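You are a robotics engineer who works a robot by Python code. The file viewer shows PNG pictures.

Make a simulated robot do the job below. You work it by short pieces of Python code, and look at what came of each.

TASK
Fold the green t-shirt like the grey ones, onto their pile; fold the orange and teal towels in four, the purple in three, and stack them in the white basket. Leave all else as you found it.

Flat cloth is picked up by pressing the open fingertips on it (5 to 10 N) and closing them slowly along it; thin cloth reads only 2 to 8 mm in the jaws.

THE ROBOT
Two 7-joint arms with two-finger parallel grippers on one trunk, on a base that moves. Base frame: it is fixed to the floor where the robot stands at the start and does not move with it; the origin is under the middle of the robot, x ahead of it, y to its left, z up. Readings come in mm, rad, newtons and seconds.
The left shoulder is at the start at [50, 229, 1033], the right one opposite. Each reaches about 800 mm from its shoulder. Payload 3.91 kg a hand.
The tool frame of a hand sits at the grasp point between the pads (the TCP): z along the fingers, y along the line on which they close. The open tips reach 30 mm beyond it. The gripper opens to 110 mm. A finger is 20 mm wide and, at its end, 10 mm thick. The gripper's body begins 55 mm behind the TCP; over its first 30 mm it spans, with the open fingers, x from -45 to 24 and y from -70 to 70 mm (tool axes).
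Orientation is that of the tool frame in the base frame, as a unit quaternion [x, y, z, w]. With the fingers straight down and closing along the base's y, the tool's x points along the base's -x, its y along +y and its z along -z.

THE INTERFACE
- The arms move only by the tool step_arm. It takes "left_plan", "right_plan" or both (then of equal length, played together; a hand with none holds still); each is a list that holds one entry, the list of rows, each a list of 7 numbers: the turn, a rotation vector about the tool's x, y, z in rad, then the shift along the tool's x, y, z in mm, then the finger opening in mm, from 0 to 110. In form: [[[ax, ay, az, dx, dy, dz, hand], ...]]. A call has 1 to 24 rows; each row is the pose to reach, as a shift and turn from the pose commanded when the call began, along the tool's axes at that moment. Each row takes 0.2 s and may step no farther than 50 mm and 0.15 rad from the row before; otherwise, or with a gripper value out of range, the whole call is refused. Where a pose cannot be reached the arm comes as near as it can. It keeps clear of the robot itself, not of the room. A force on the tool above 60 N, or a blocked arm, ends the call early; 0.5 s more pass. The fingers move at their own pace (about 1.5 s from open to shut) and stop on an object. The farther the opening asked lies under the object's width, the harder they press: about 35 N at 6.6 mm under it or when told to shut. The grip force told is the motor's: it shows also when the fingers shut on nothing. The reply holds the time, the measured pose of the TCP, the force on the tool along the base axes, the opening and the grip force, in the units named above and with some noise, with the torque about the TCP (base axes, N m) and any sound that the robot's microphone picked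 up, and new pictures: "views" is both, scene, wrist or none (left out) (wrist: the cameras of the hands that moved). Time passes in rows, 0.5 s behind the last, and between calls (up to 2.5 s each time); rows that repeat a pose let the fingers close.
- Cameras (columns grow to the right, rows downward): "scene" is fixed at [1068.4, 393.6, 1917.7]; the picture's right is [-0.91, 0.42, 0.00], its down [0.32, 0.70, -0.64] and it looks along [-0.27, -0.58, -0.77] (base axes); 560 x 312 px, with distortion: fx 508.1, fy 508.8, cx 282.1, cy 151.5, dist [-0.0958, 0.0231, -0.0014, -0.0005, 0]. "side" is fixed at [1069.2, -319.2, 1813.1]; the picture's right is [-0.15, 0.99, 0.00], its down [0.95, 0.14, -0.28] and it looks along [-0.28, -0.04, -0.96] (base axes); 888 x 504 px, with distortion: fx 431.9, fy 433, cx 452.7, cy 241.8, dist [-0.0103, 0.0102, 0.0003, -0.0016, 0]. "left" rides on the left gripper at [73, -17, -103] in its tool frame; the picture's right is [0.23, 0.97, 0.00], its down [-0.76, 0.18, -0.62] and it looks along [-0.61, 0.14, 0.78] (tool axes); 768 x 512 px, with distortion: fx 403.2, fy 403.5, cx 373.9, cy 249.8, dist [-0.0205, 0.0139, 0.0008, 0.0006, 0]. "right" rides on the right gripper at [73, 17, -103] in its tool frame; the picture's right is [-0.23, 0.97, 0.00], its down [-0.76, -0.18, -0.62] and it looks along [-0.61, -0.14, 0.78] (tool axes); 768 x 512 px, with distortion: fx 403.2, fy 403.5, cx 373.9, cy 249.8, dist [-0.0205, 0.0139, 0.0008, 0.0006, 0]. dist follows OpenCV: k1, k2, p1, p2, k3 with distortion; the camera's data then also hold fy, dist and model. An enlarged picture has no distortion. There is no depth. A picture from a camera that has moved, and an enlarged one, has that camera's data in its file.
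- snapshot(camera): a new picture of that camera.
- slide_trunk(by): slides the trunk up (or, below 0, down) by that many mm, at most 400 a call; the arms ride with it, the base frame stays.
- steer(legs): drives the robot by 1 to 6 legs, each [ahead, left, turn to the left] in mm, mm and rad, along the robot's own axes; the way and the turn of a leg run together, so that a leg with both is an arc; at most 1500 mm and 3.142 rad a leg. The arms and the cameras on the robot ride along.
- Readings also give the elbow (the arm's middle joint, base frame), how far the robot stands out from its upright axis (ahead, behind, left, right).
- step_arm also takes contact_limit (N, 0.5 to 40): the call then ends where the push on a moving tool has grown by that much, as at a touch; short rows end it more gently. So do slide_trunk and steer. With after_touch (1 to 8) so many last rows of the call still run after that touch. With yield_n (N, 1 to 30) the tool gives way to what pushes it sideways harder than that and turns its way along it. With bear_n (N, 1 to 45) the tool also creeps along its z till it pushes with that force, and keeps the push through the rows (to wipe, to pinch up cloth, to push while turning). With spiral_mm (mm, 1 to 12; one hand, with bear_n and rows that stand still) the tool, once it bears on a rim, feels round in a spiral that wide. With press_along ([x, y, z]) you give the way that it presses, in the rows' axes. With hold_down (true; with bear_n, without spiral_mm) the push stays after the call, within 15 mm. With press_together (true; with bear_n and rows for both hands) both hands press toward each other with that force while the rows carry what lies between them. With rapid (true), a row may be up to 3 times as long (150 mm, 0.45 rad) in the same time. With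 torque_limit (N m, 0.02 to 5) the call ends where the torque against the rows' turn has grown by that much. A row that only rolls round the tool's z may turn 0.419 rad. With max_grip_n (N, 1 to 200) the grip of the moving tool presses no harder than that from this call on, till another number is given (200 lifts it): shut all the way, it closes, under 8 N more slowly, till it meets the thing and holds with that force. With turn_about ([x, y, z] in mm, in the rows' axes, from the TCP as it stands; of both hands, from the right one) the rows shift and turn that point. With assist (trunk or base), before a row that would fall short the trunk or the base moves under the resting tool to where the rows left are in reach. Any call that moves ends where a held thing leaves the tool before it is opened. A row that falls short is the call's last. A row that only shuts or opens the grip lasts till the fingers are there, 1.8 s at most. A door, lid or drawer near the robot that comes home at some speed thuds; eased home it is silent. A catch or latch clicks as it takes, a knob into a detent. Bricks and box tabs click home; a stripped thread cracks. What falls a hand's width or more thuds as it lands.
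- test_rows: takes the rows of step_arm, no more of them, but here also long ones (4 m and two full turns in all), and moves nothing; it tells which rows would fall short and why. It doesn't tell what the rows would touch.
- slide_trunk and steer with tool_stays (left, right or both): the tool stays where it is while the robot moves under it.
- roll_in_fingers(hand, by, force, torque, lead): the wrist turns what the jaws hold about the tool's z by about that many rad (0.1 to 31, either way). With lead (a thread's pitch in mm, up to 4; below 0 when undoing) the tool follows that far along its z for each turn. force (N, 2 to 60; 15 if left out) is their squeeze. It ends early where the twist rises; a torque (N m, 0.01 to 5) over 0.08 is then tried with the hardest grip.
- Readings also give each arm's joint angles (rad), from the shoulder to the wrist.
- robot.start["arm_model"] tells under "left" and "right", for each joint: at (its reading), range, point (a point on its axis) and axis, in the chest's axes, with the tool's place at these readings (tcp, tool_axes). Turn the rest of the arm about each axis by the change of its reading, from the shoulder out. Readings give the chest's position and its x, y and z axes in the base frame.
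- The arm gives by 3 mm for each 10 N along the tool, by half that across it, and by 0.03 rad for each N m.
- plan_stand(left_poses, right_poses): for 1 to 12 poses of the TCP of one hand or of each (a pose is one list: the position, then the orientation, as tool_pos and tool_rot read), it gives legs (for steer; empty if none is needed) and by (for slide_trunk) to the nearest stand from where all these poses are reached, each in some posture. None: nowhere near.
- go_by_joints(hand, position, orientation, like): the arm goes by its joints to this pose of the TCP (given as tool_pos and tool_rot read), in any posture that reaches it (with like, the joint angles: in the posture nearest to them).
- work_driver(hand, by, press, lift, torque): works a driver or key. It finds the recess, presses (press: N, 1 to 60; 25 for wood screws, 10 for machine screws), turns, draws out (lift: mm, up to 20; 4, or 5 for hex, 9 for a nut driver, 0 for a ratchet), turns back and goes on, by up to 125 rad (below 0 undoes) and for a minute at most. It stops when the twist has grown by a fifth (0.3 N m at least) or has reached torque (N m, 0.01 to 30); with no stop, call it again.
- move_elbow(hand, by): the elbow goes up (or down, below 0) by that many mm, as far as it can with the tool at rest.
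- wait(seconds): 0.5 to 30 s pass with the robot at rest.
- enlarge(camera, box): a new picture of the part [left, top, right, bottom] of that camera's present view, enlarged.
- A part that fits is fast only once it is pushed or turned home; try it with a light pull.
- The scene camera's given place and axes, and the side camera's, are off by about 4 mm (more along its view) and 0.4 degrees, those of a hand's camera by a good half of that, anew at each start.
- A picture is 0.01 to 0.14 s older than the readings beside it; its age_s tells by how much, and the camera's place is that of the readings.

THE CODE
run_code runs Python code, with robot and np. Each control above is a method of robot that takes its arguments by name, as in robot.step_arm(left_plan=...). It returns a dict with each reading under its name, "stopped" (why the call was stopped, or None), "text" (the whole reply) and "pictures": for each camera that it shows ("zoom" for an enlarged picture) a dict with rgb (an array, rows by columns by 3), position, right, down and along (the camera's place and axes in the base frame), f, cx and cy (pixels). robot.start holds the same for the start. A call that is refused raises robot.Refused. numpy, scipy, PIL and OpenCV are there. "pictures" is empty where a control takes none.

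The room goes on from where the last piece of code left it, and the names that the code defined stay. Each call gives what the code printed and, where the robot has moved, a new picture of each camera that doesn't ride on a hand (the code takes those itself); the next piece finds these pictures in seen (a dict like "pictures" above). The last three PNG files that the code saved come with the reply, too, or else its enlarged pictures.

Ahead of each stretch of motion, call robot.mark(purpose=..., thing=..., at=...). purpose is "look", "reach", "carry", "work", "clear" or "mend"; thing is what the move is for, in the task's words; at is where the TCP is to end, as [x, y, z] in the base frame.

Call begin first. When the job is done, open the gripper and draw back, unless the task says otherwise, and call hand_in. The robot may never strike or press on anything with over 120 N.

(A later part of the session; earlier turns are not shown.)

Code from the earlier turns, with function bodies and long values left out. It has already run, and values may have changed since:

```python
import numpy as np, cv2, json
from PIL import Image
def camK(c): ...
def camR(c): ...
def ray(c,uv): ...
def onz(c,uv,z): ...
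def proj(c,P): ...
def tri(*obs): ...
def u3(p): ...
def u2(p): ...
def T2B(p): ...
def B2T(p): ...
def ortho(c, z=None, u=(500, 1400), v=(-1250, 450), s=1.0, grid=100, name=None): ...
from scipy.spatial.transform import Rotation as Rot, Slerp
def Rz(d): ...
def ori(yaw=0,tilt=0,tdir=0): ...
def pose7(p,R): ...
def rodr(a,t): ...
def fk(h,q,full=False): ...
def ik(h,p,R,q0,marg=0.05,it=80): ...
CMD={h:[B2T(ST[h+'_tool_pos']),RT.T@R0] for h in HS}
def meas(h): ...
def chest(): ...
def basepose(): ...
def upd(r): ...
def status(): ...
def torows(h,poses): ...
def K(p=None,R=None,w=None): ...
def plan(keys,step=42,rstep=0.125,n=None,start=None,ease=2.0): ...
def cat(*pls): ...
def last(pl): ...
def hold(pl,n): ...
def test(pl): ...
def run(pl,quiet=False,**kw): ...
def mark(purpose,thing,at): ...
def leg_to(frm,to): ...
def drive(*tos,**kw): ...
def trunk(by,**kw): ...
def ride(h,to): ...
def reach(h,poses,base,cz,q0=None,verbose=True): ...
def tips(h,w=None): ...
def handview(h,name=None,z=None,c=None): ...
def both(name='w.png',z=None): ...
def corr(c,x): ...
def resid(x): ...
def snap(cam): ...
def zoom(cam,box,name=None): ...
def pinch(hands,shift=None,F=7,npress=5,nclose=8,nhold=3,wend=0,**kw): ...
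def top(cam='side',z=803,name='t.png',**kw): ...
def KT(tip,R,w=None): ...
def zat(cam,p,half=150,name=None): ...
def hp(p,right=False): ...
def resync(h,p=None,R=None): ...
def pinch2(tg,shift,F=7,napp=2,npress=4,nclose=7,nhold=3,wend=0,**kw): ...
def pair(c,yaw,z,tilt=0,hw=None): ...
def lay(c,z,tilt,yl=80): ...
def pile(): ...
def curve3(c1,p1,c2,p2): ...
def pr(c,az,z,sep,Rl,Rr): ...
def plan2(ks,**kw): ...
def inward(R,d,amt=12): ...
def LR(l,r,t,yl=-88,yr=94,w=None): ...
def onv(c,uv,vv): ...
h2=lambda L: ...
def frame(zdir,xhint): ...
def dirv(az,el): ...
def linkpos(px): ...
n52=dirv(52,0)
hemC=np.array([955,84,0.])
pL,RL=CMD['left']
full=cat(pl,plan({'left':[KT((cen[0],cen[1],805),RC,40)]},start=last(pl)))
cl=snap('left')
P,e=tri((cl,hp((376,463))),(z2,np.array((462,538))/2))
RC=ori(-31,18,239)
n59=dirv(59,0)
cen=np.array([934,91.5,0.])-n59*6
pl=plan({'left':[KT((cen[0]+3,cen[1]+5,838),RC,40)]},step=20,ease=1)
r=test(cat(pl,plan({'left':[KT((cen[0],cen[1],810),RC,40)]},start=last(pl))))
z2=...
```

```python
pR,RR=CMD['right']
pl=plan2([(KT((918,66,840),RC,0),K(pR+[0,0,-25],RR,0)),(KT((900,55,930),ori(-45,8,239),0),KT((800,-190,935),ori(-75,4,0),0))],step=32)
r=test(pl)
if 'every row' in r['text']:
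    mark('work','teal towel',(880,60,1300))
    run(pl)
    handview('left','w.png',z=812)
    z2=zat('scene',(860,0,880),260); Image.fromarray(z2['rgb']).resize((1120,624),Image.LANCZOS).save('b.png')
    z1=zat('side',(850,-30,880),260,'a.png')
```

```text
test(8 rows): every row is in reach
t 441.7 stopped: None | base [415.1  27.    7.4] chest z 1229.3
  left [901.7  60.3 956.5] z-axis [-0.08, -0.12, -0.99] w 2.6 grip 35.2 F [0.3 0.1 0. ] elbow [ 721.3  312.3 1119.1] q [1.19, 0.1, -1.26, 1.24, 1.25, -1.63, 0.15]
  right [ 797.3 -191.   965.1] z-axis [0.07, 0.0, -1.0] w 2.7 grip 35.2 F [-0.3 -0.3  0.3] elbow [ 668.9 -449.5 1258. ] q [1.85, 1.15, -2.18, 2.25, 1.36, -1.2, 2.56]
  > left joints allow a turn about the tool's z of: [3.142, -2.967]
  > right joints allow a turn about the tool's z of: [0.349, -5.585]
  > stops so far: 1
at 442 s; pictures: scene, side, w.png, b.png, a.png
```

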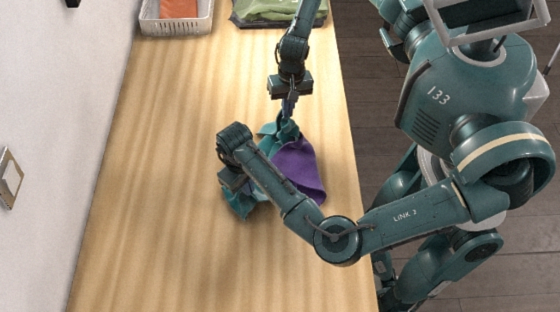

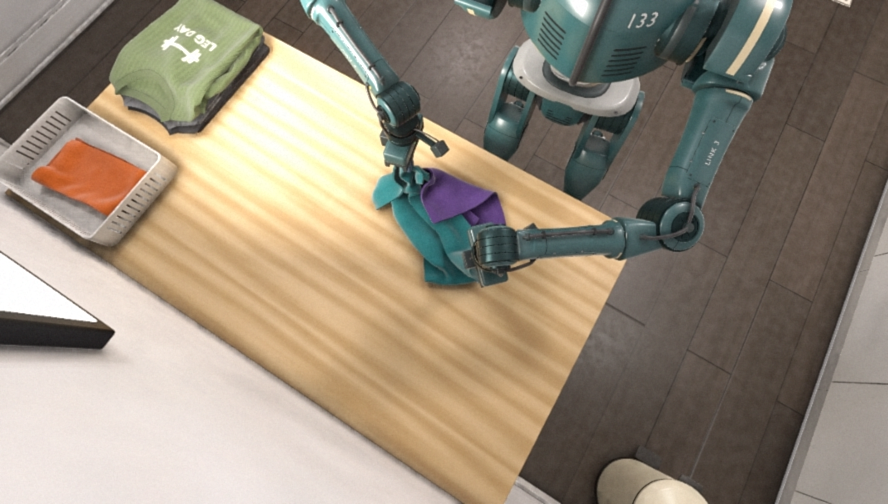

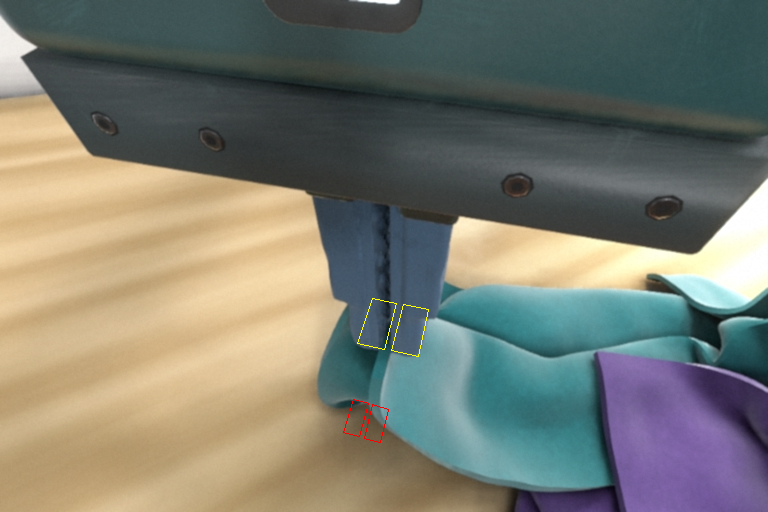

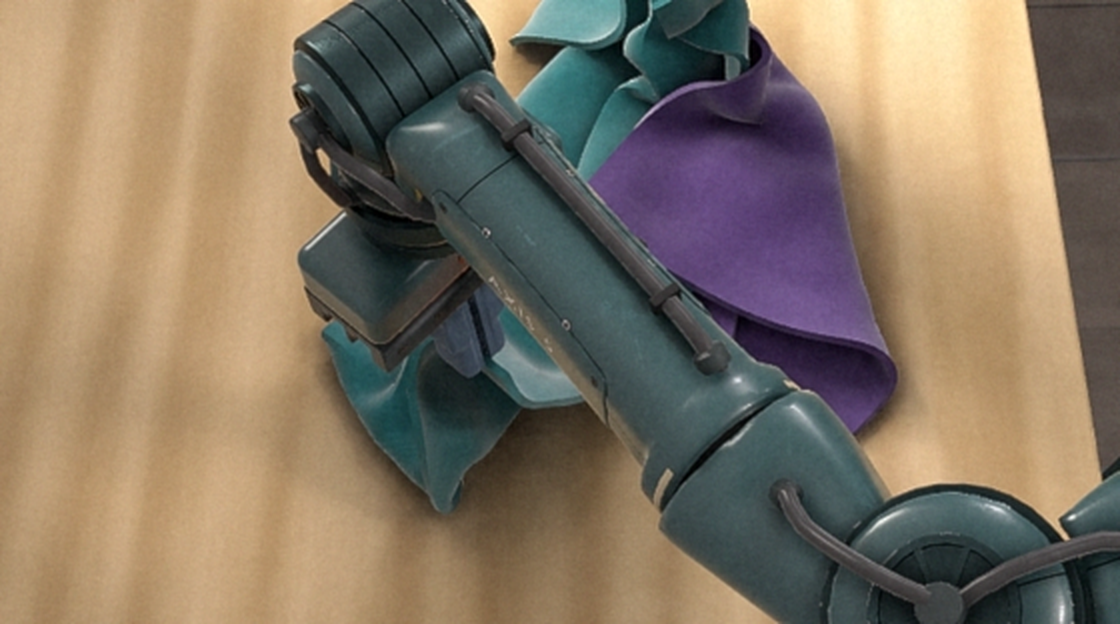

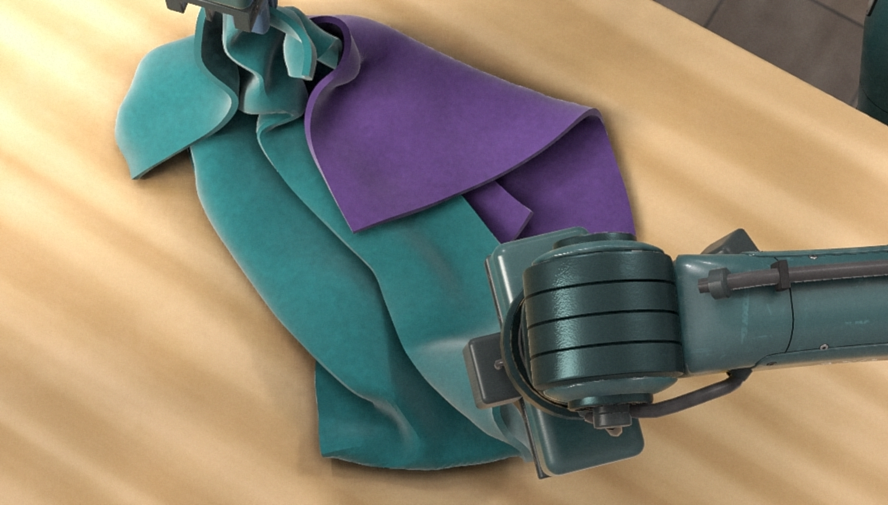

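```python
z1=zat('side',(955,-20,812),100,'a.png'); z2=zat('scene',(955,-10,812),110); Image.fromarray(z2['rgb']).resize((1120,624),Image.LANCZOS).save('b.png')
ortho(z1,z=808,u=(880,1020),v=(-110,70),s=5,grid=20,name='t.png');
```

```text
at 442 s; pictures: a.png, b.png, t.png
```

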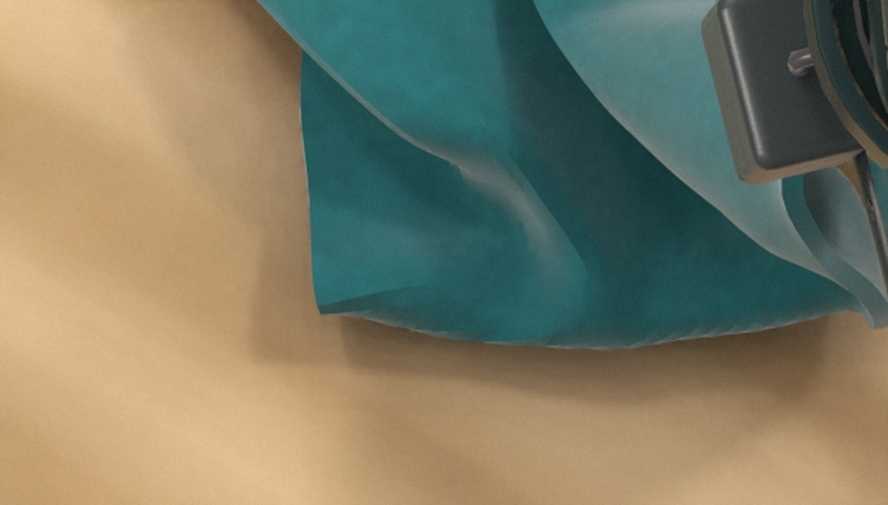

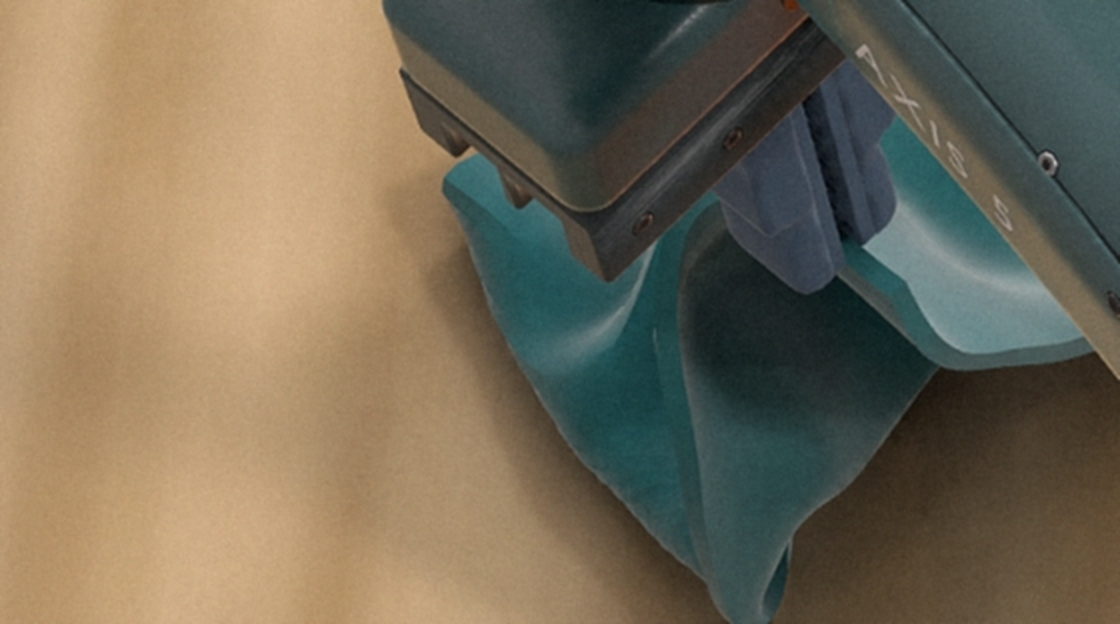

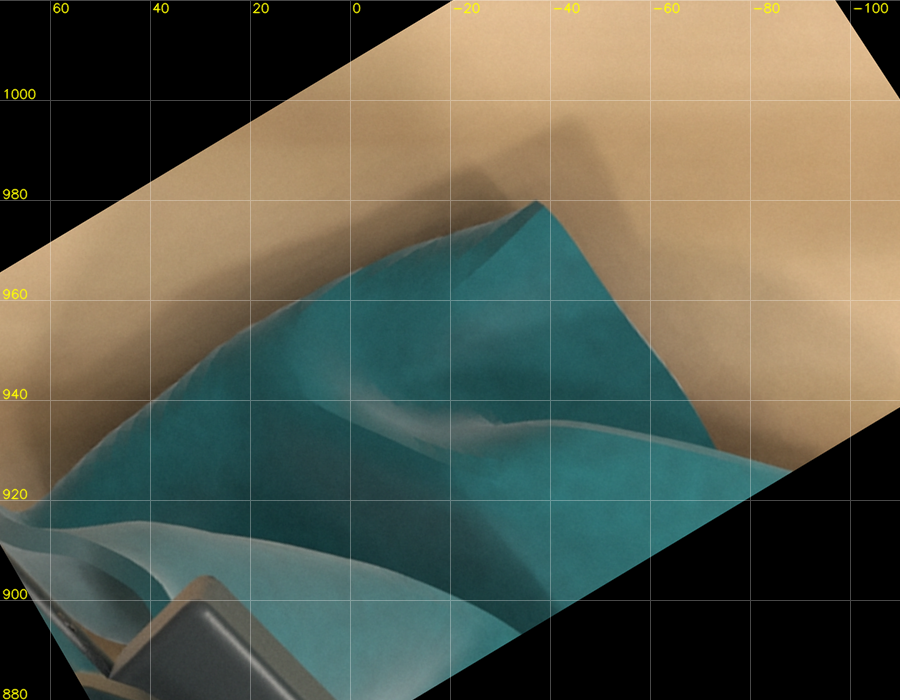

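```python
P,e=tri((z1,(320,311)),(z2,np.array((445,185))/2)); print('D',B2T(P),e)
print('hem'); curve3(z1,[(350,318),(400,330),(460,341),(540,347),(640,345),(740,332)],z2,np.array([(445,190),(465,240),(490,305),(525,375),(570,445),(630,508),(700,578)])/2)
sdz=zat('side',(850,-30,880),260)
print('long edge on z=815/830',[np.round(B2T(onz(z1,p,z))).tolist() for p in [(313,260),(305,150),(302,55)] for z in (815,830)])
```

```text
D [979.7 -36.6 816.3] [1.0, 1.0]
hem
(350, 318) [973.9 -34.9 781.4] [0.0, 0.0]
(400, 330) [971.8 -21.7 796.9] [0.6, 0.6]
(460, 341) [969.2  -6.5 815.1] [1.0, 1.0]
(540, 347) [963.   10.6 824.7] [0.6, 0.6]
(640, 345) [964.5  36.8 903.7] [0.0, 0.0]
(740, 332) [937.6  46.8 822.1] [0.0, 0.0]
long edge on z=815/830 [[971.0, -44.0, 815.0], [974.0, -41.0, 830.0], [951.0, -59.0, 815.0], [953.0, -56.0, 830.0], [933.0, -71.0, 815.0], [935.0, -68.0, 830.0]]
at 442 s; pictures: 634_zoom.png
```

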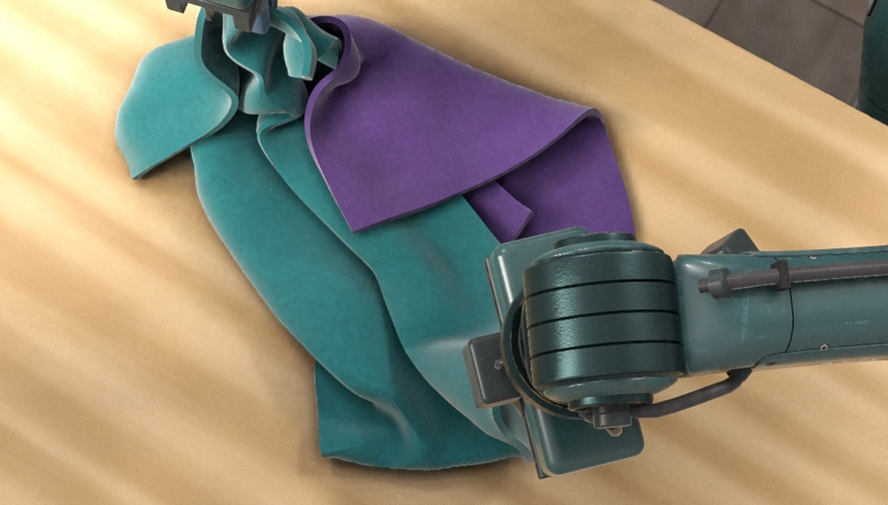

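```python
RD=ori(112,10,202); n22=dirv(22,0)
cen=np.array([971,-17,0.])-n22*6
pR,RR=CMD['right']
pl=plan2([(K(None,None,0),K(pR+[0,0,2],RR,28)),(KT((890,70,930),ori(-50,8,-100),0),KT((825,-190,975),ori(-30,3,0),40)),(KT((872,98,925),ori(-60,12,-80),0),KT((910,-130,945),ori(50,3,202),40)),(KT((866,108,922),ori(-64,14,-70),0),KT((cen[0],cen[1],858),RD,40))],step=36,rstep=0.14)
full={'right':pl['right']+plan({'right':[KT((cen[0],cen[1],806),RD,40)]},start={'right':pl['right'][-1]})['right']}; full['left']=pl['left']+[pl['left'][-1]]*(len(full['right'])-len(pl['left']))
r=test(full)
if 'every row' in r['text']:
    mark('reach','teal towel',(cen[0],cen[1],836))
    run(pl)
    handview('right','w.png',z=812)
    z2=zat('scene',(955,-10,812),130); Image.fromarray(z2['rgb']).resize((1120,624),Image.LANCZOS).save('b.png')
    z1=zat('side',(955,-20,812),130,'a.png')
```

```text
test(32 rows): right hand would fall short: row 20, 21, 22, 23, 24 (row 20: the arm would meet the robot's body; short by 10.0 mm and 1.501 rad; another posture of the arm reaches the last pose; with assist the robot looks for a place from which the rows are in reach)
at 442 s; pictures: scene, side
```

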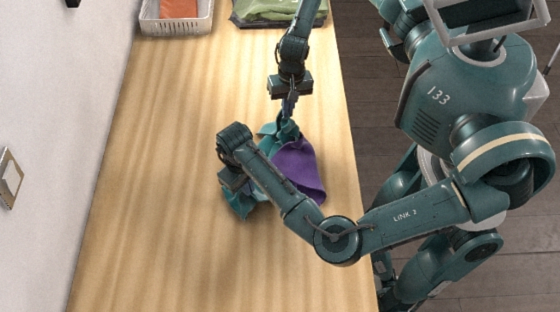

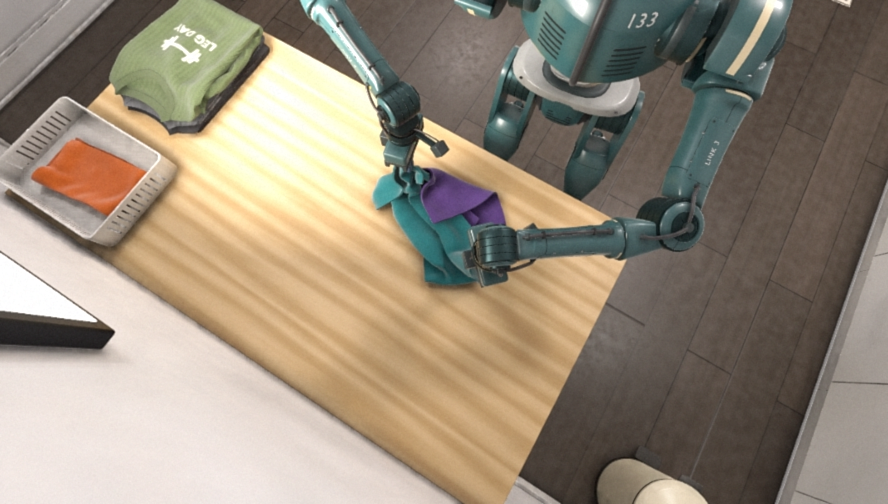

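```python
pl=plan2([(K(None,None,0),K(pR+[0,0,2],RR,28)),(KT((888,74,930),ori(-52,14,-80),0),KT((825,-190,975),ori(-30,3,0),40)),(KT((870,104,922),ori(-62,30,-70),0),KT((910,-130,945),ori(50,3,202),40)),(KT((864,116,915),ori(-66,38,-68),0),KT((cen[0],cen[1],858),RD,40))],step=36,rstep=0.14)
full={'right':pl['right']+plan({'right':[KT((cen[0],cen[1],806),RD,40)]},start={'right':pl['right'][-1]})['right']}; full['left']=pl['left']+[pl['left'][-1]]*(len(full['right'])-len(pl['left']))
r=test(full)
if 'every row' in r['text']:
    mark('reach','teal towel',(cen[0],cen[1],836))
    run(pl)
    handview('right','w.png',z=812)
    z2=zat('scene',(955,-10,812),130); Image.fromarray(z2['rgb']).resize((1120,624),Image.LANCZOS).save('b.png')
    z1=zat('side',(955,-20,812),130,'a.png')
```

```text
test(32 rows): right hand would fall short: row 20, 21, 22, 23, 24 (row 20: the arm would meet the robot's body; short by 10.0 mm and 1.501 rad; another posture of the arm reaches the last pose; with assist the robot looks for a place from which the rows are in reach)
at 442 s; pictures: scene, side
```

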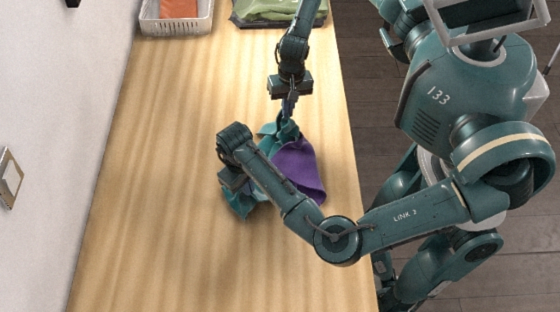

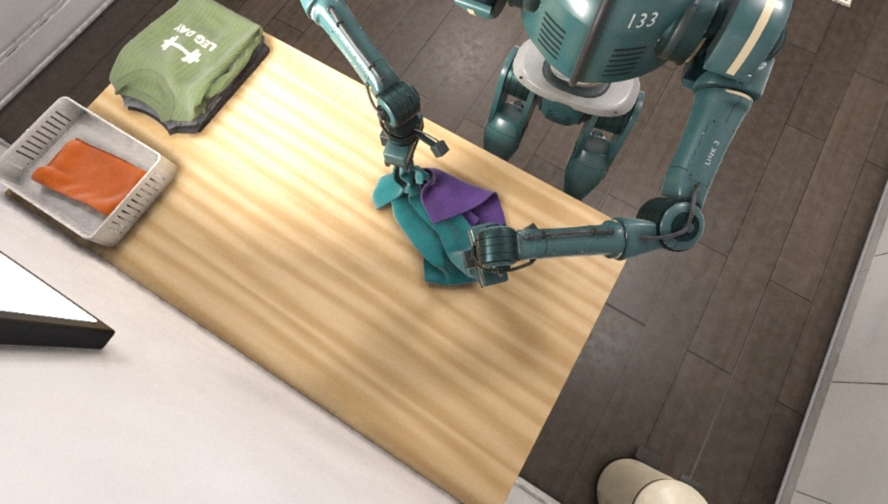

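```python
_torows0=torows
def torows(h,v):
    rows=_torows0(h,v); prev=np.zeros(3); out=[]
    for r_ in rows:
        rv=np.array(r_[:3]); a=np.linalg.norm(rv)
        if a>1e-6:
            alt=rv*(a-2*np.pi)/a
            if np.linalg.norm(alt-prev)<np.linalg.norm(rv-prev): rv=alt
        prev=rv; out.append([float(x) for x in rv]+list(r_[3:]))
    return out
pl=plan2([(K(None,None,0),K(pR+[0,0,2],RR,28)),(KT((888,74,930),ori(-52,12,-80),0),KT((825,-190,975),ori(-30,3,0),40)),(KT((872,100,924),ori(-62,22,-70),0),KT((910,-130,945),ori(50,3,202),40)),(KT((866,110,918),ori(-66,28,-68),0),KT((cen[0],cen[1],858),RD,40))],step=36,rstep=0.14)
full={'right':pl['right']+plan({'right':[KT((cen[0],cen[1],806),RD,40)]},start={'right':pl['right'][-1]})['right']}; full['left']=pl['left']+[pl['left'][-1]]*(len(full['right'])-len(pl['left']))
r=test(full)
if 'every row' in r['text']:
    mark('reach','teal towel',(cen[0],cen[1],836))
    run(pl)
    handview('right','w.png',z=812)
    z2=zat('scene',(955,-10,812),130); Image.fromarray(z2['rgb']).resize((1120,624),Image.LANCZOS).save('b.png')
    z1=zat('side',(955,-20,812),130,'a.png')
```

```text
test(32 rows): every row is in reach
t 448.5 stopped: None | base [415.2  27.3   7.4] chest z 1230.0
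  left [861.3 122.9 944.2] z-axis [0.18, -0.44, -0.88] w 2.6 grip 35.1 F [ 0.  -0.6 -0.2] elbow [ 640.5  438.9 1080. ] q [0.96, 0.56, -1.17, 1.79, 1.19, -1.23, -0.2]
  right [970.1 -18.2 886.9] z-axis [-0.16, -0.07, -0.98] w 38.4 grip 0.1 F [-0.6 -0.4  0.5] elbow [ 802.1 -201.3 1184.1] q [1.44, 0.21, -1.93, 0.93, 1.78, -1.35, -1.13]
  > left joints allow a turn about the tool's z of: [2.793, -3.84]
  > right joints allow a turn about the tool's z of: [4.189, -1.745]
  > stops so far: 1
at 449 s; pictures: scene, side, w.png, b.png, a.png
```

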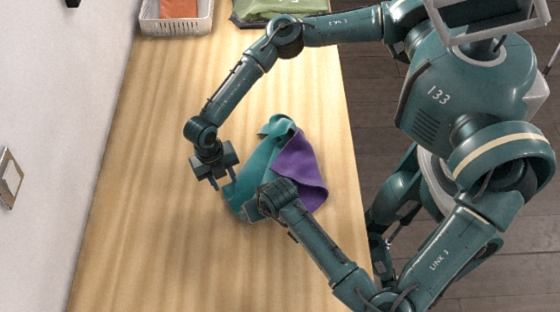

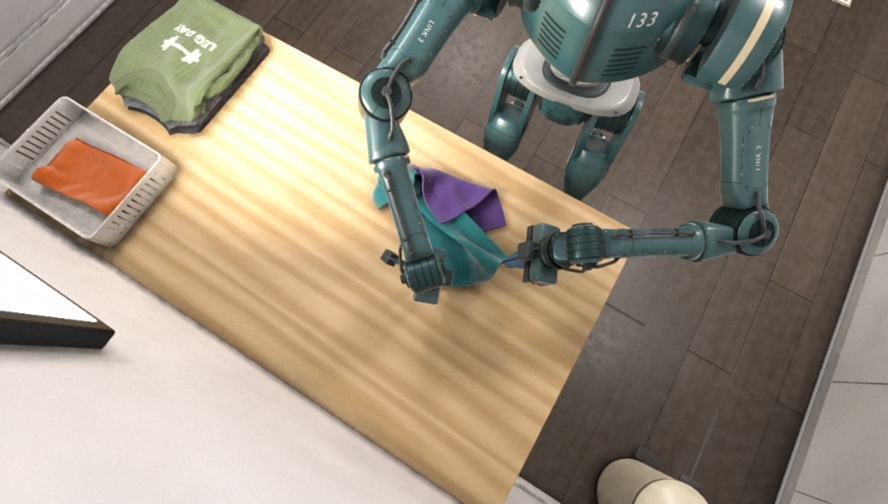

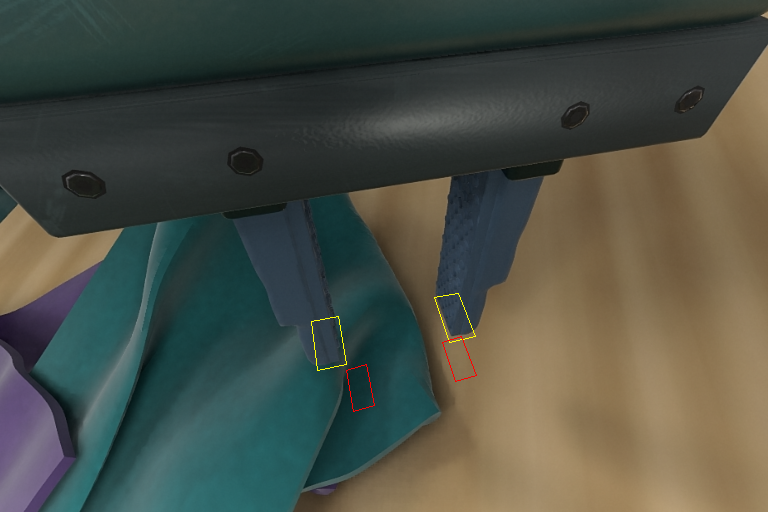

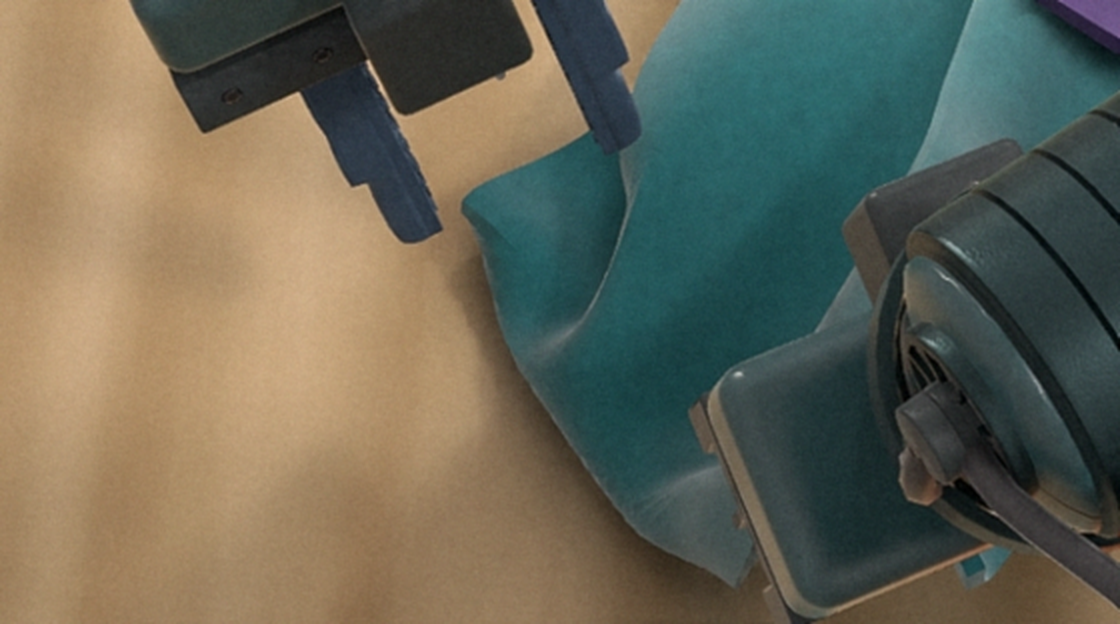

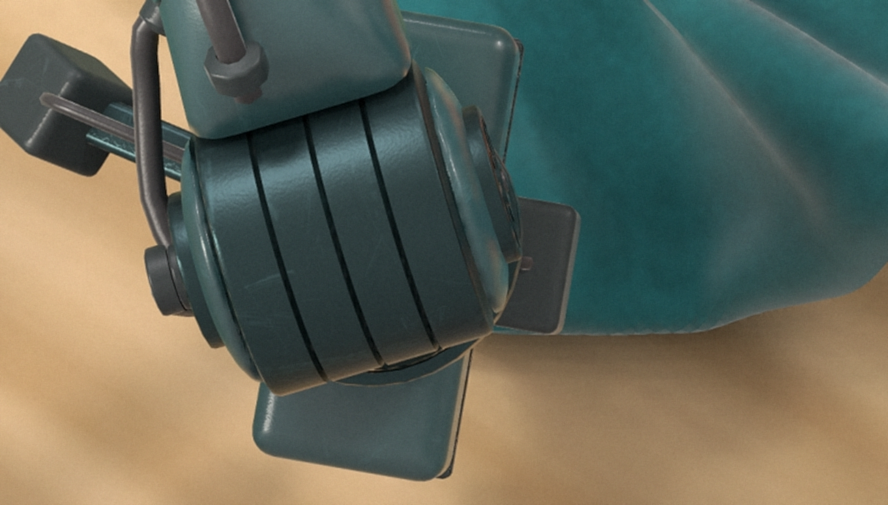

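```python
cr=snap('right'); zr=zoom('right',[250,10,520,220]); Image.fromarray(np.ascontiguousarray(zr['rgb'][::-1,::-1])).save('a.png')
P,e=tri((cr,hp((440,412))),(z2,np.array((463,205))/2)); print('D',B2T(P),e)
curve3(cr,[hp(p) for p in [(433,390),(428,360),(417,320),(400,285),(370,235)]],z2,np.array([(463,205),(480,245),(492,300),(515,360),(560,435),(625,520)])/2)
print('speck',B2T(onz(cr,hp((325,491)),806)))
```

```text
D [980.1 -37.7 814.7] [1.2, 1.2]
(334, 121) [978.2 -31.3 823.7] [0.3, 0.3]
(339, 151) [976.5 -22.8 835.3] [0.2, 0.2]
(350, 191) [967.6   1.8 822.2] [0.0, 0.0]
(367, 226) [954.6  25.9 814.1] [0.0, 0.0]
(397, 276) [936.2  54.4 821.2] [1.9, 1.9]
speck [935.1 -72.7 806. ]
at 449 s; pictures: a.png
```

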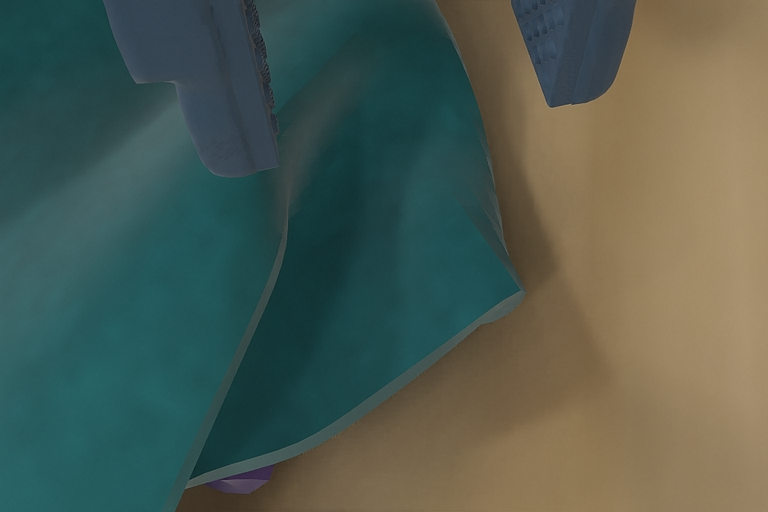

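```python
def scoop(h,tip,R,w,shift,F=6,napp=3):
    p0,Rc=CMD[h]; p=np.array(tip,float)-30*R[:,2]; sl=Slerp([0,1],Rot.from_matrix([Rc,R])); s=np.array(shift,float)
    ws=list(np.linspace(w,12,6)[1:])+[0]
    return [(p0+(p-p0)*k/napp,sl(k/napp).as_matrix(),w) for k in range(1,napp+1)]+[(p,R,w)]*2+[(p+s*k/6,R,ww) for k,ww in zip(range(1,7),ws)]+[(p+s,R,0)]*3
cen=np.array([973,-17,0.])-n22*6
rows=scoop('right',(cen[0],cen[1],810),RD,40,-n22*15)
run({'right':rows},bear_n=6,max_grip_n=200)
handview('right','w.png',z=812)
z2=zat('scene',(955,-10,812),130); Image.fromarray(z2['rgb']).resize((1120,624),Image.LANCZOS).save('b.png')
```

```text
t 451.6 stopped: None | base [414.8  27.4   7.4] chest z 1230.0
  left [860.7 122.9 944.5] z-axis [0.18, -0.43, -0.88] w 2.6 grip 35.2 F [ 0.1 -0.4 -0.1] elbow [ 640.5  438.7 1079. ] q [0.96, 0.56, -1.17, 1.79, 1.19, -1.24, -0.2]
  right [959.1 -23.1 838.6] z-axis [-0.16, -0.06, -0.99] w 6.3 grip 16.3 F [1.1 0.5 5.7] elbow [ 795.7 -201.7 1155. ] q [1.35, 0.21, -1.92, 0.91, 1.72, -1.28, -1.13]
  > right joints allow a turn about the tool's z of: [4.189, -1.745]
  > stops so far: 1
at 452 s; pictures: scene, side, w.png, b.png
```

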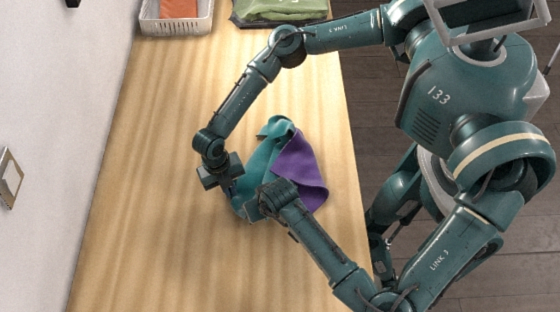

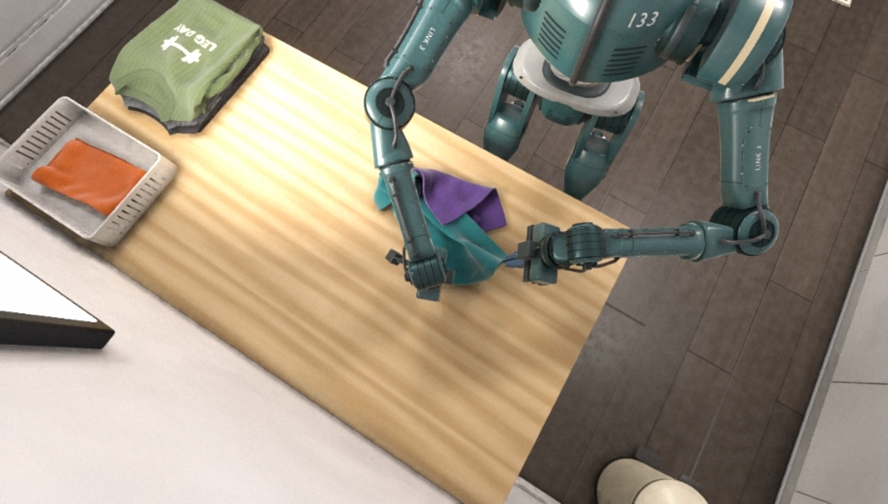

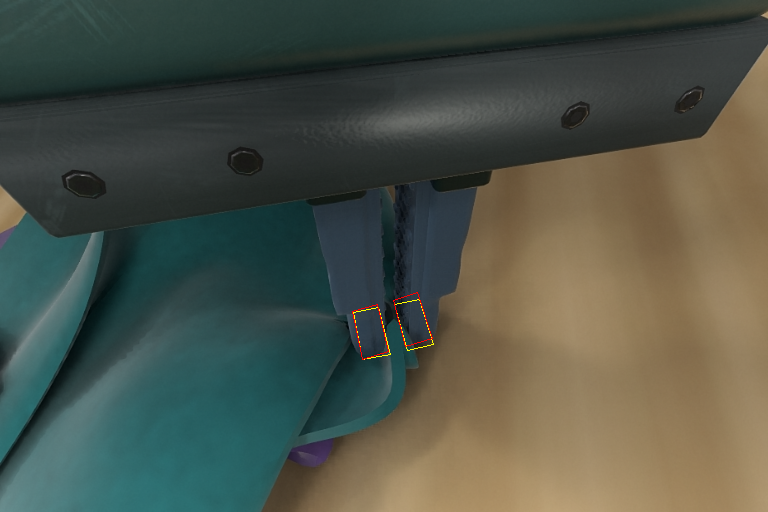

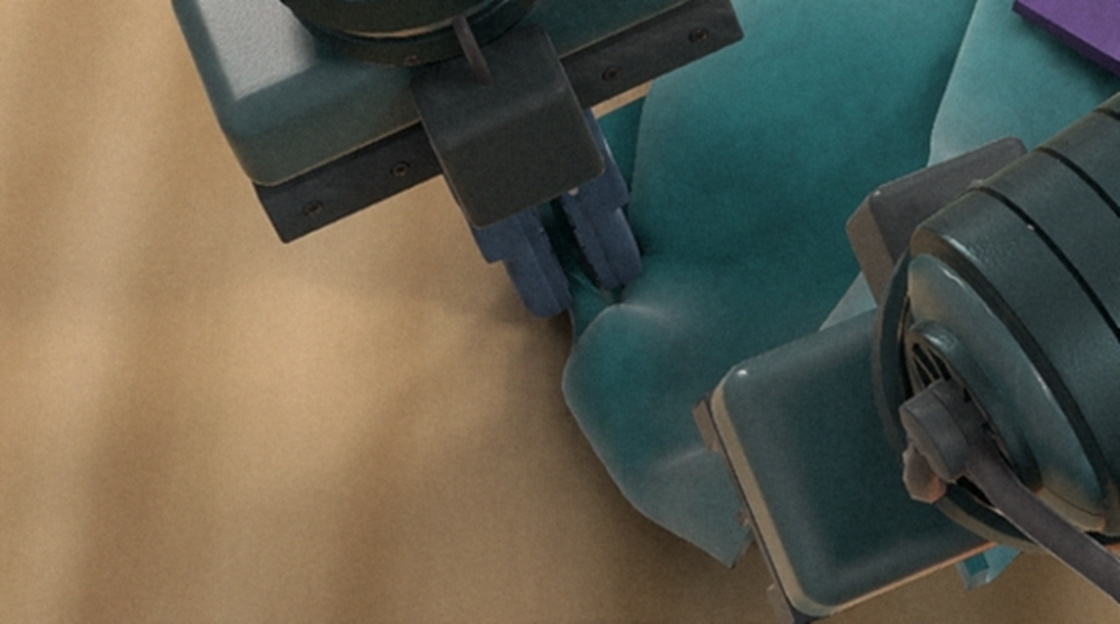

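```python
def HL(c,az,z,sep,tl=12,tf=0,w=0):
    """both hands on a hem: centre c, az = direction from right to left hand, fingers leaning inward by tl and toward (az-90) by tf"""
    a=dirv(az,0); f=dirv(az-90,0); c=np.array([c[0],c[1],z],float); out=[]
    for s in (1,-1):
        zd=np.array([0,0,-1.])*np.cos(np.radians(tl))*np.cos(np.radians(tf))+f*np.cos(np.radians(tl))*np.sin(np.radians(tf))-s*a*np.sin(np.radians(tl))
        out.append(KT(c+s*a*sep/2,frame(zd,s*a),w))
    return tuple(out)
k1=(KT((864,100,935),ori(-68,24,-68),0),KT((945,-45,880),ori(110,6,202),0))
pl=plan2([k1,HL((865,-40),104,1040,205,14,0),HL((820,-150),95,1190,215,14,8),HL((790,-215),92,1310,220,14,14)],step=40)
r=test(pl)
if 'every row' in r['text']:
    mark('work','teal towel',(680,-440,1290))
    run(pl,max_grip_n=200)
    both('w.png')
    z2=zat('scene',(800,-120,1000),480); Image.fromarray(z2['rgb']).resize((1120,624),Image.LANCZOS).save('b.png')
    z1=zat('side',(800,-150,1020),420,'a.png')
```

```text
test(18 rows): every row is in reach
t 455.8 stopped: None | base [415.3  27.4   7.4] chest z 1229.7
  left [ 778.9  -98.8 1338.6] z-axis [0.24, -0.23, -0.94] w 2.6 grip 34.8 F [ 0.1 -0.2 -0.4] elbow [ 696.4  216.1 1392.1] q [2.11, -0.19, -1.17, 1.24, 1.79, -1.71, -0.12]
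  right [ 785.1 -332.3 1335.9] z-axis [0.22, 0.25, -0.94] w 4.9 grip 34.4 F [-0.5  0.2 -0.6] elbow [ 562.9 -488.2 1299.9] q [2.84, 1.38, -1.98, 1.75, 2.09, -2.0, -0.96]
  > left joints allow a turn about the tool's z of: [2.793, -3.491]
  > right joints allow a turn about the tool's z of: [3.84, -1.92]
  > stops so far: 1
at 458 s; pictures: scene, side, w.png, b.png, a.png
```

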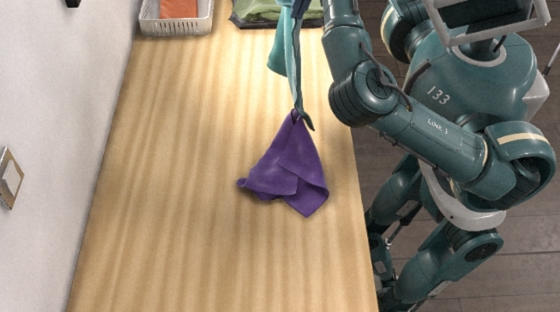

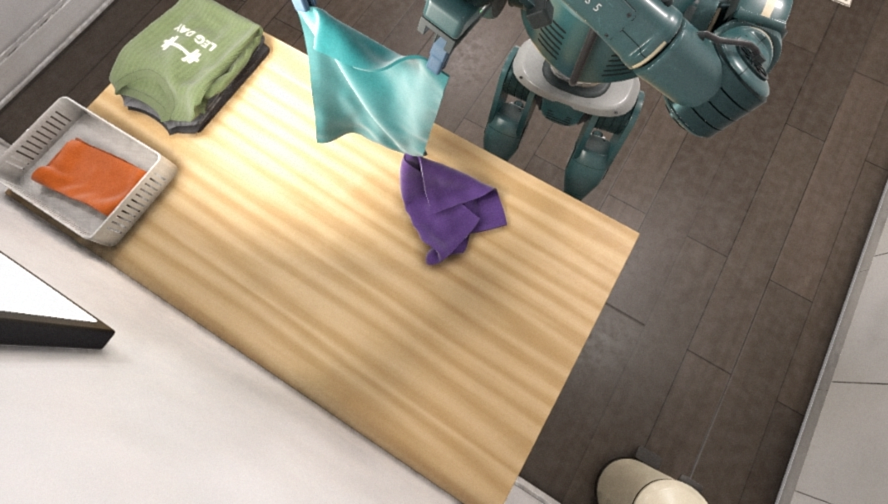

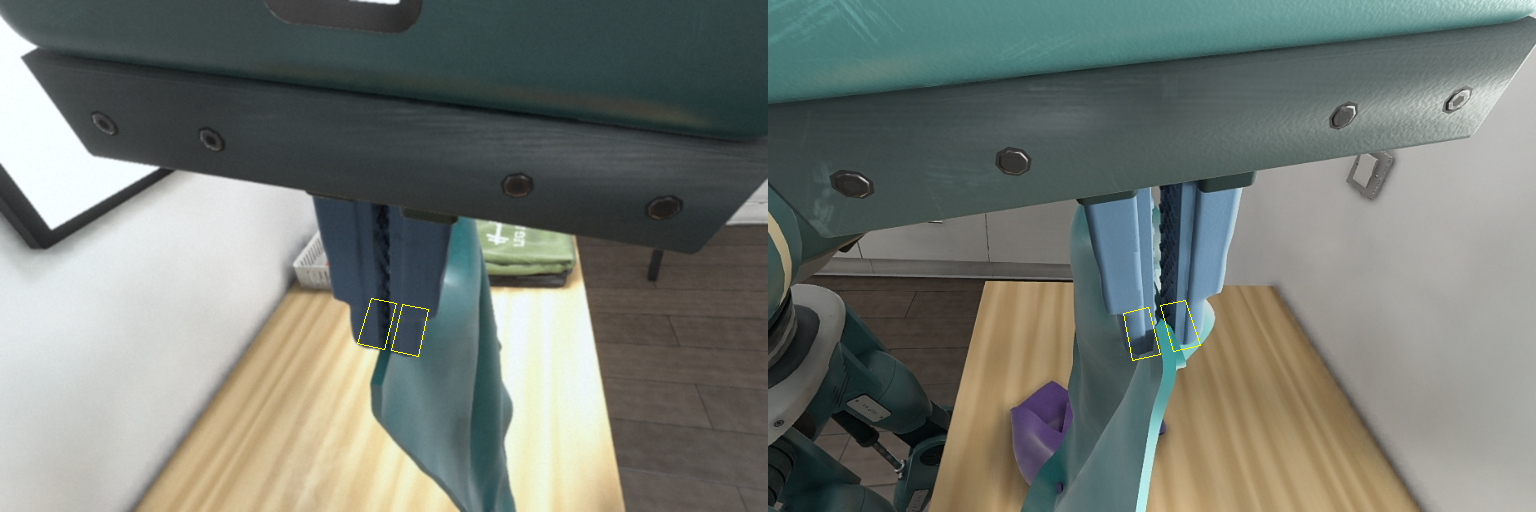

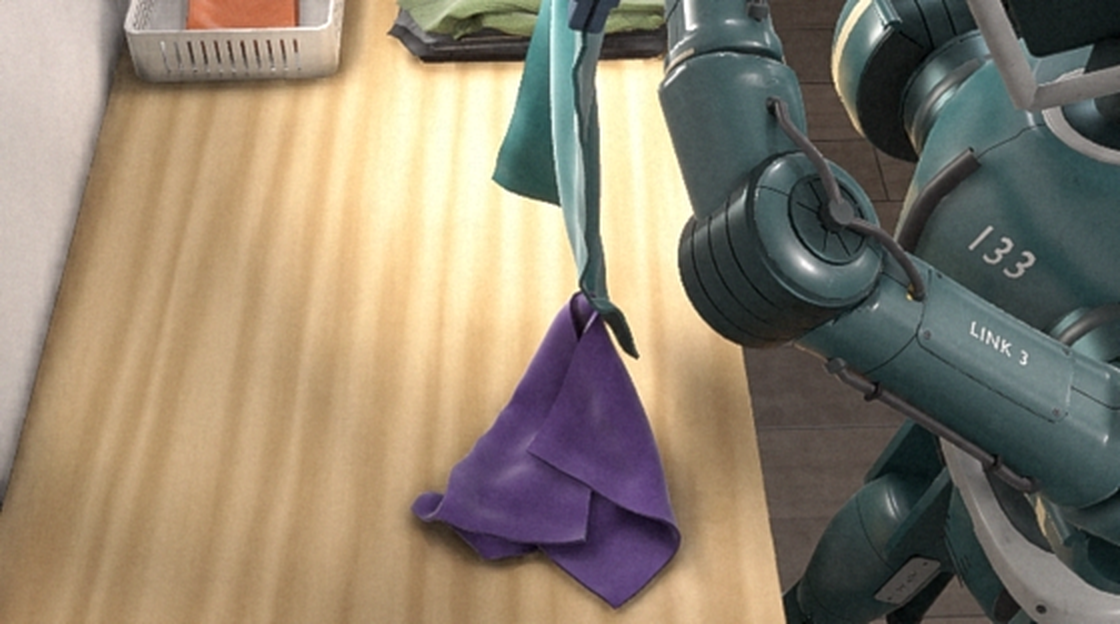

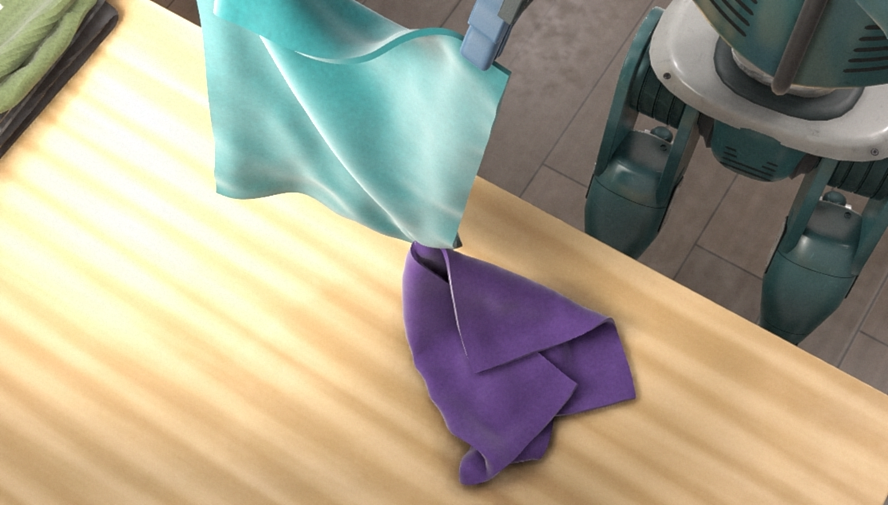

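```python
pts={}
for n,a,b_ in [('P0',(478,371),(530,452)),('P1',(576,384),(585,541)),('P3',(635,398),(617,607)),('fold P0-P3',(612,319),(678,528)),('neck L',(447,249),(597,313)),('neck R',(413,243),(572,300)),('lump',(475,483),(415,512)),('teal A',(217,192),(494,180)),("teal B'",(461,245),(637,357))]:
    P,e=tri((z1,a),(z2,np.array(b_)/2)); pts[n]=B2T(P); print(n,B2T(P),e)
z3=zoom('side',[270,0,470,112],'a.png')
z4=zoom('scene',[220,80,350,225]); Image.fromarray(z4['rgb']).resize((1680,936),Image.LANCZOS).save('b.png')
zr=zoom('right',[230,0,530,220]); Image.fromarray(np.ascontiguousarray(zr['rgb'][::-1,::-1])).save('c.png')
```

```text
P0 [ 827.2 -104.6  828.2] [0.0, 0.0]
P1 [780.2  -5.2 818.7] [1.0, 1.0]
P3 [755.   58.2 804.3] [1.7, 1.7]
fold P0-P3 [695.8  -7.9 830.7] [1.5, 1.5]
neck L [ 762.5 -176.   941.5] [0.8, 0.8]
neck R [ 778.6 -208.3  933.2] [6.6, 6.6]
lump [936.  -41.4 822.2] [0.5, 0.5]
teal A [ 841.6 -415.7  917.9] [20.1, 20.1]
teal B' [ 720.2 -191.2  863.7] [0.0, 0.0]
at 460 s; pictures: a.png, b.png, c.png
```

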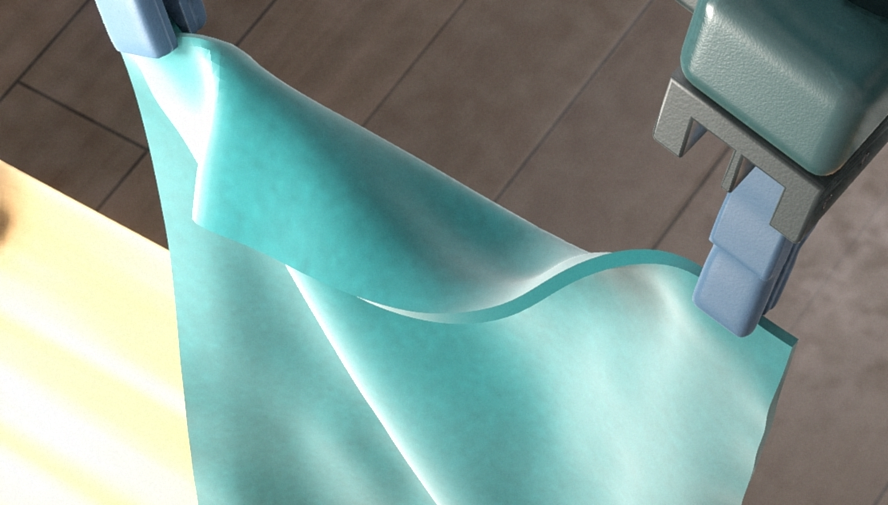

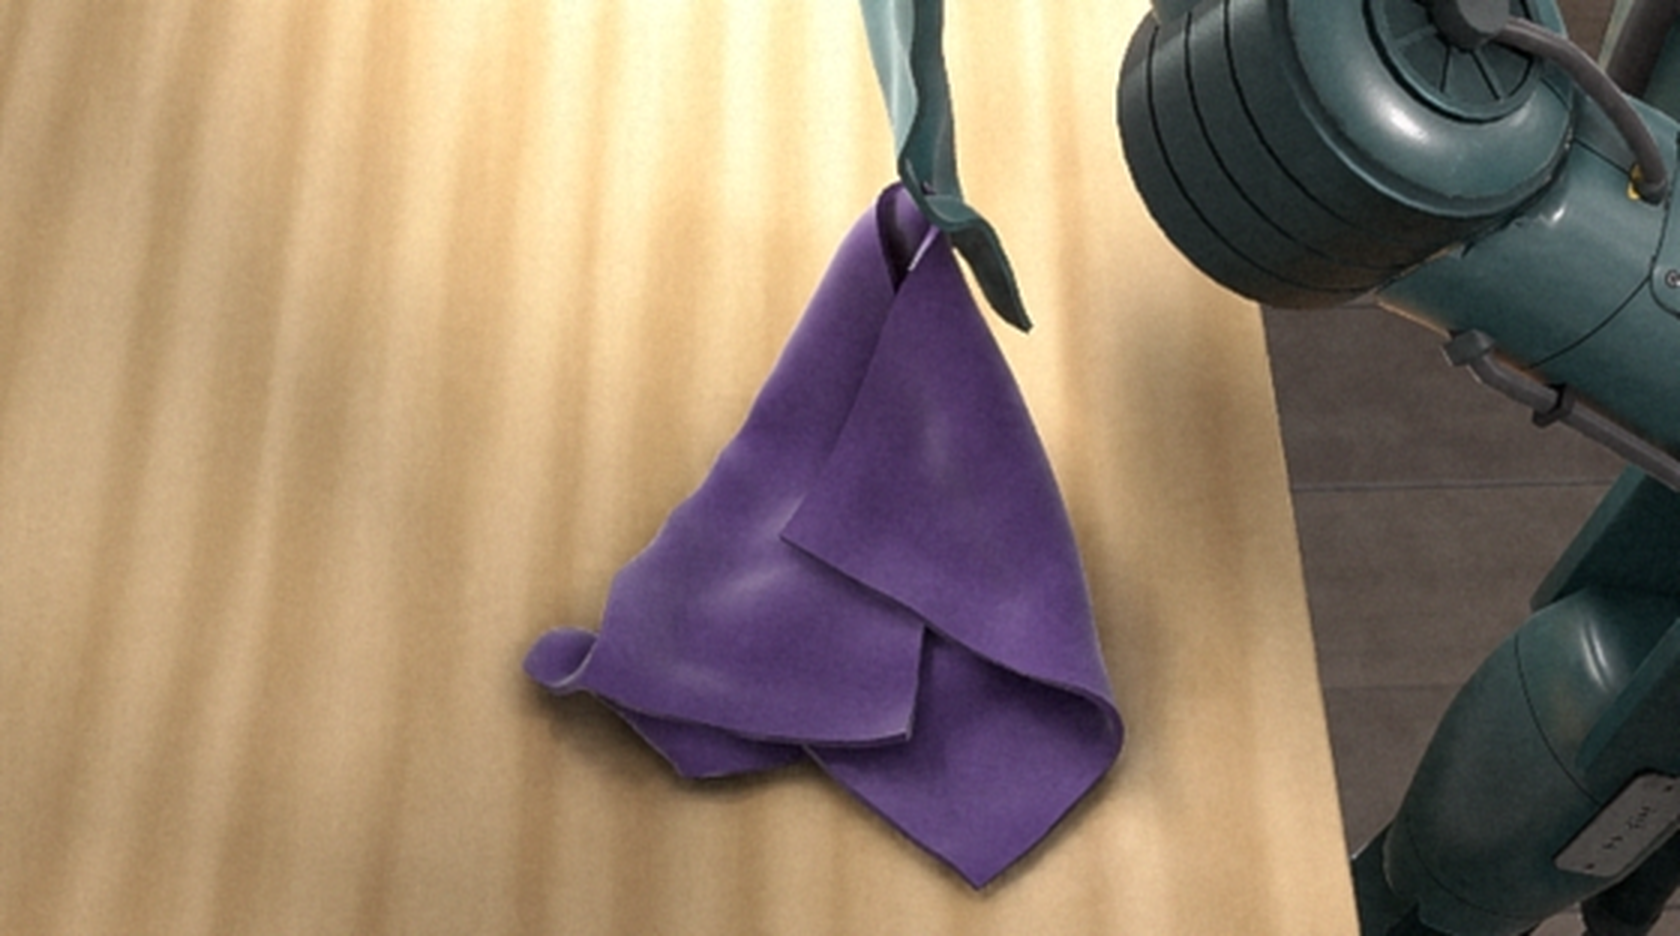

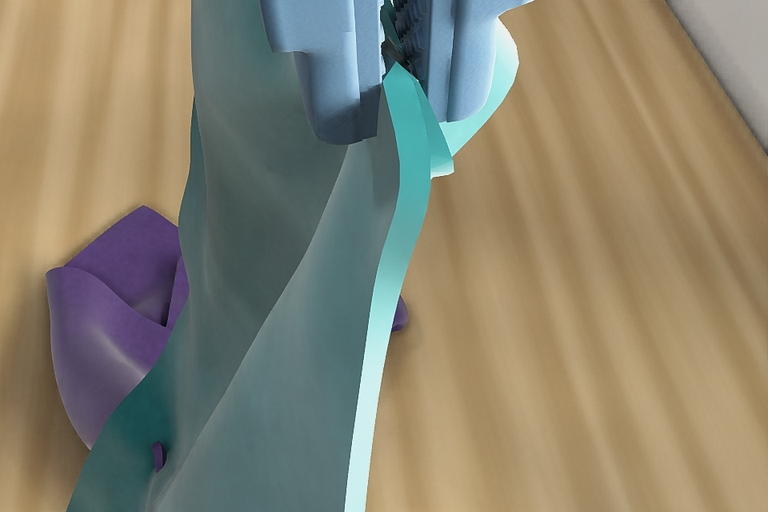

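```python
z3=zoom('side',[275,0,385,62],'a.png')
z4=zat('side',(915,-25,815),90,'b.png')
z5=zat('scene',(915,-25,815),90); Image.fromarray(z5['rgb']).resize((1120,624),Image.LANCZOS).save('c.png')
```

```text
at 460 s; pictures: a.png, b.png, c.png
```

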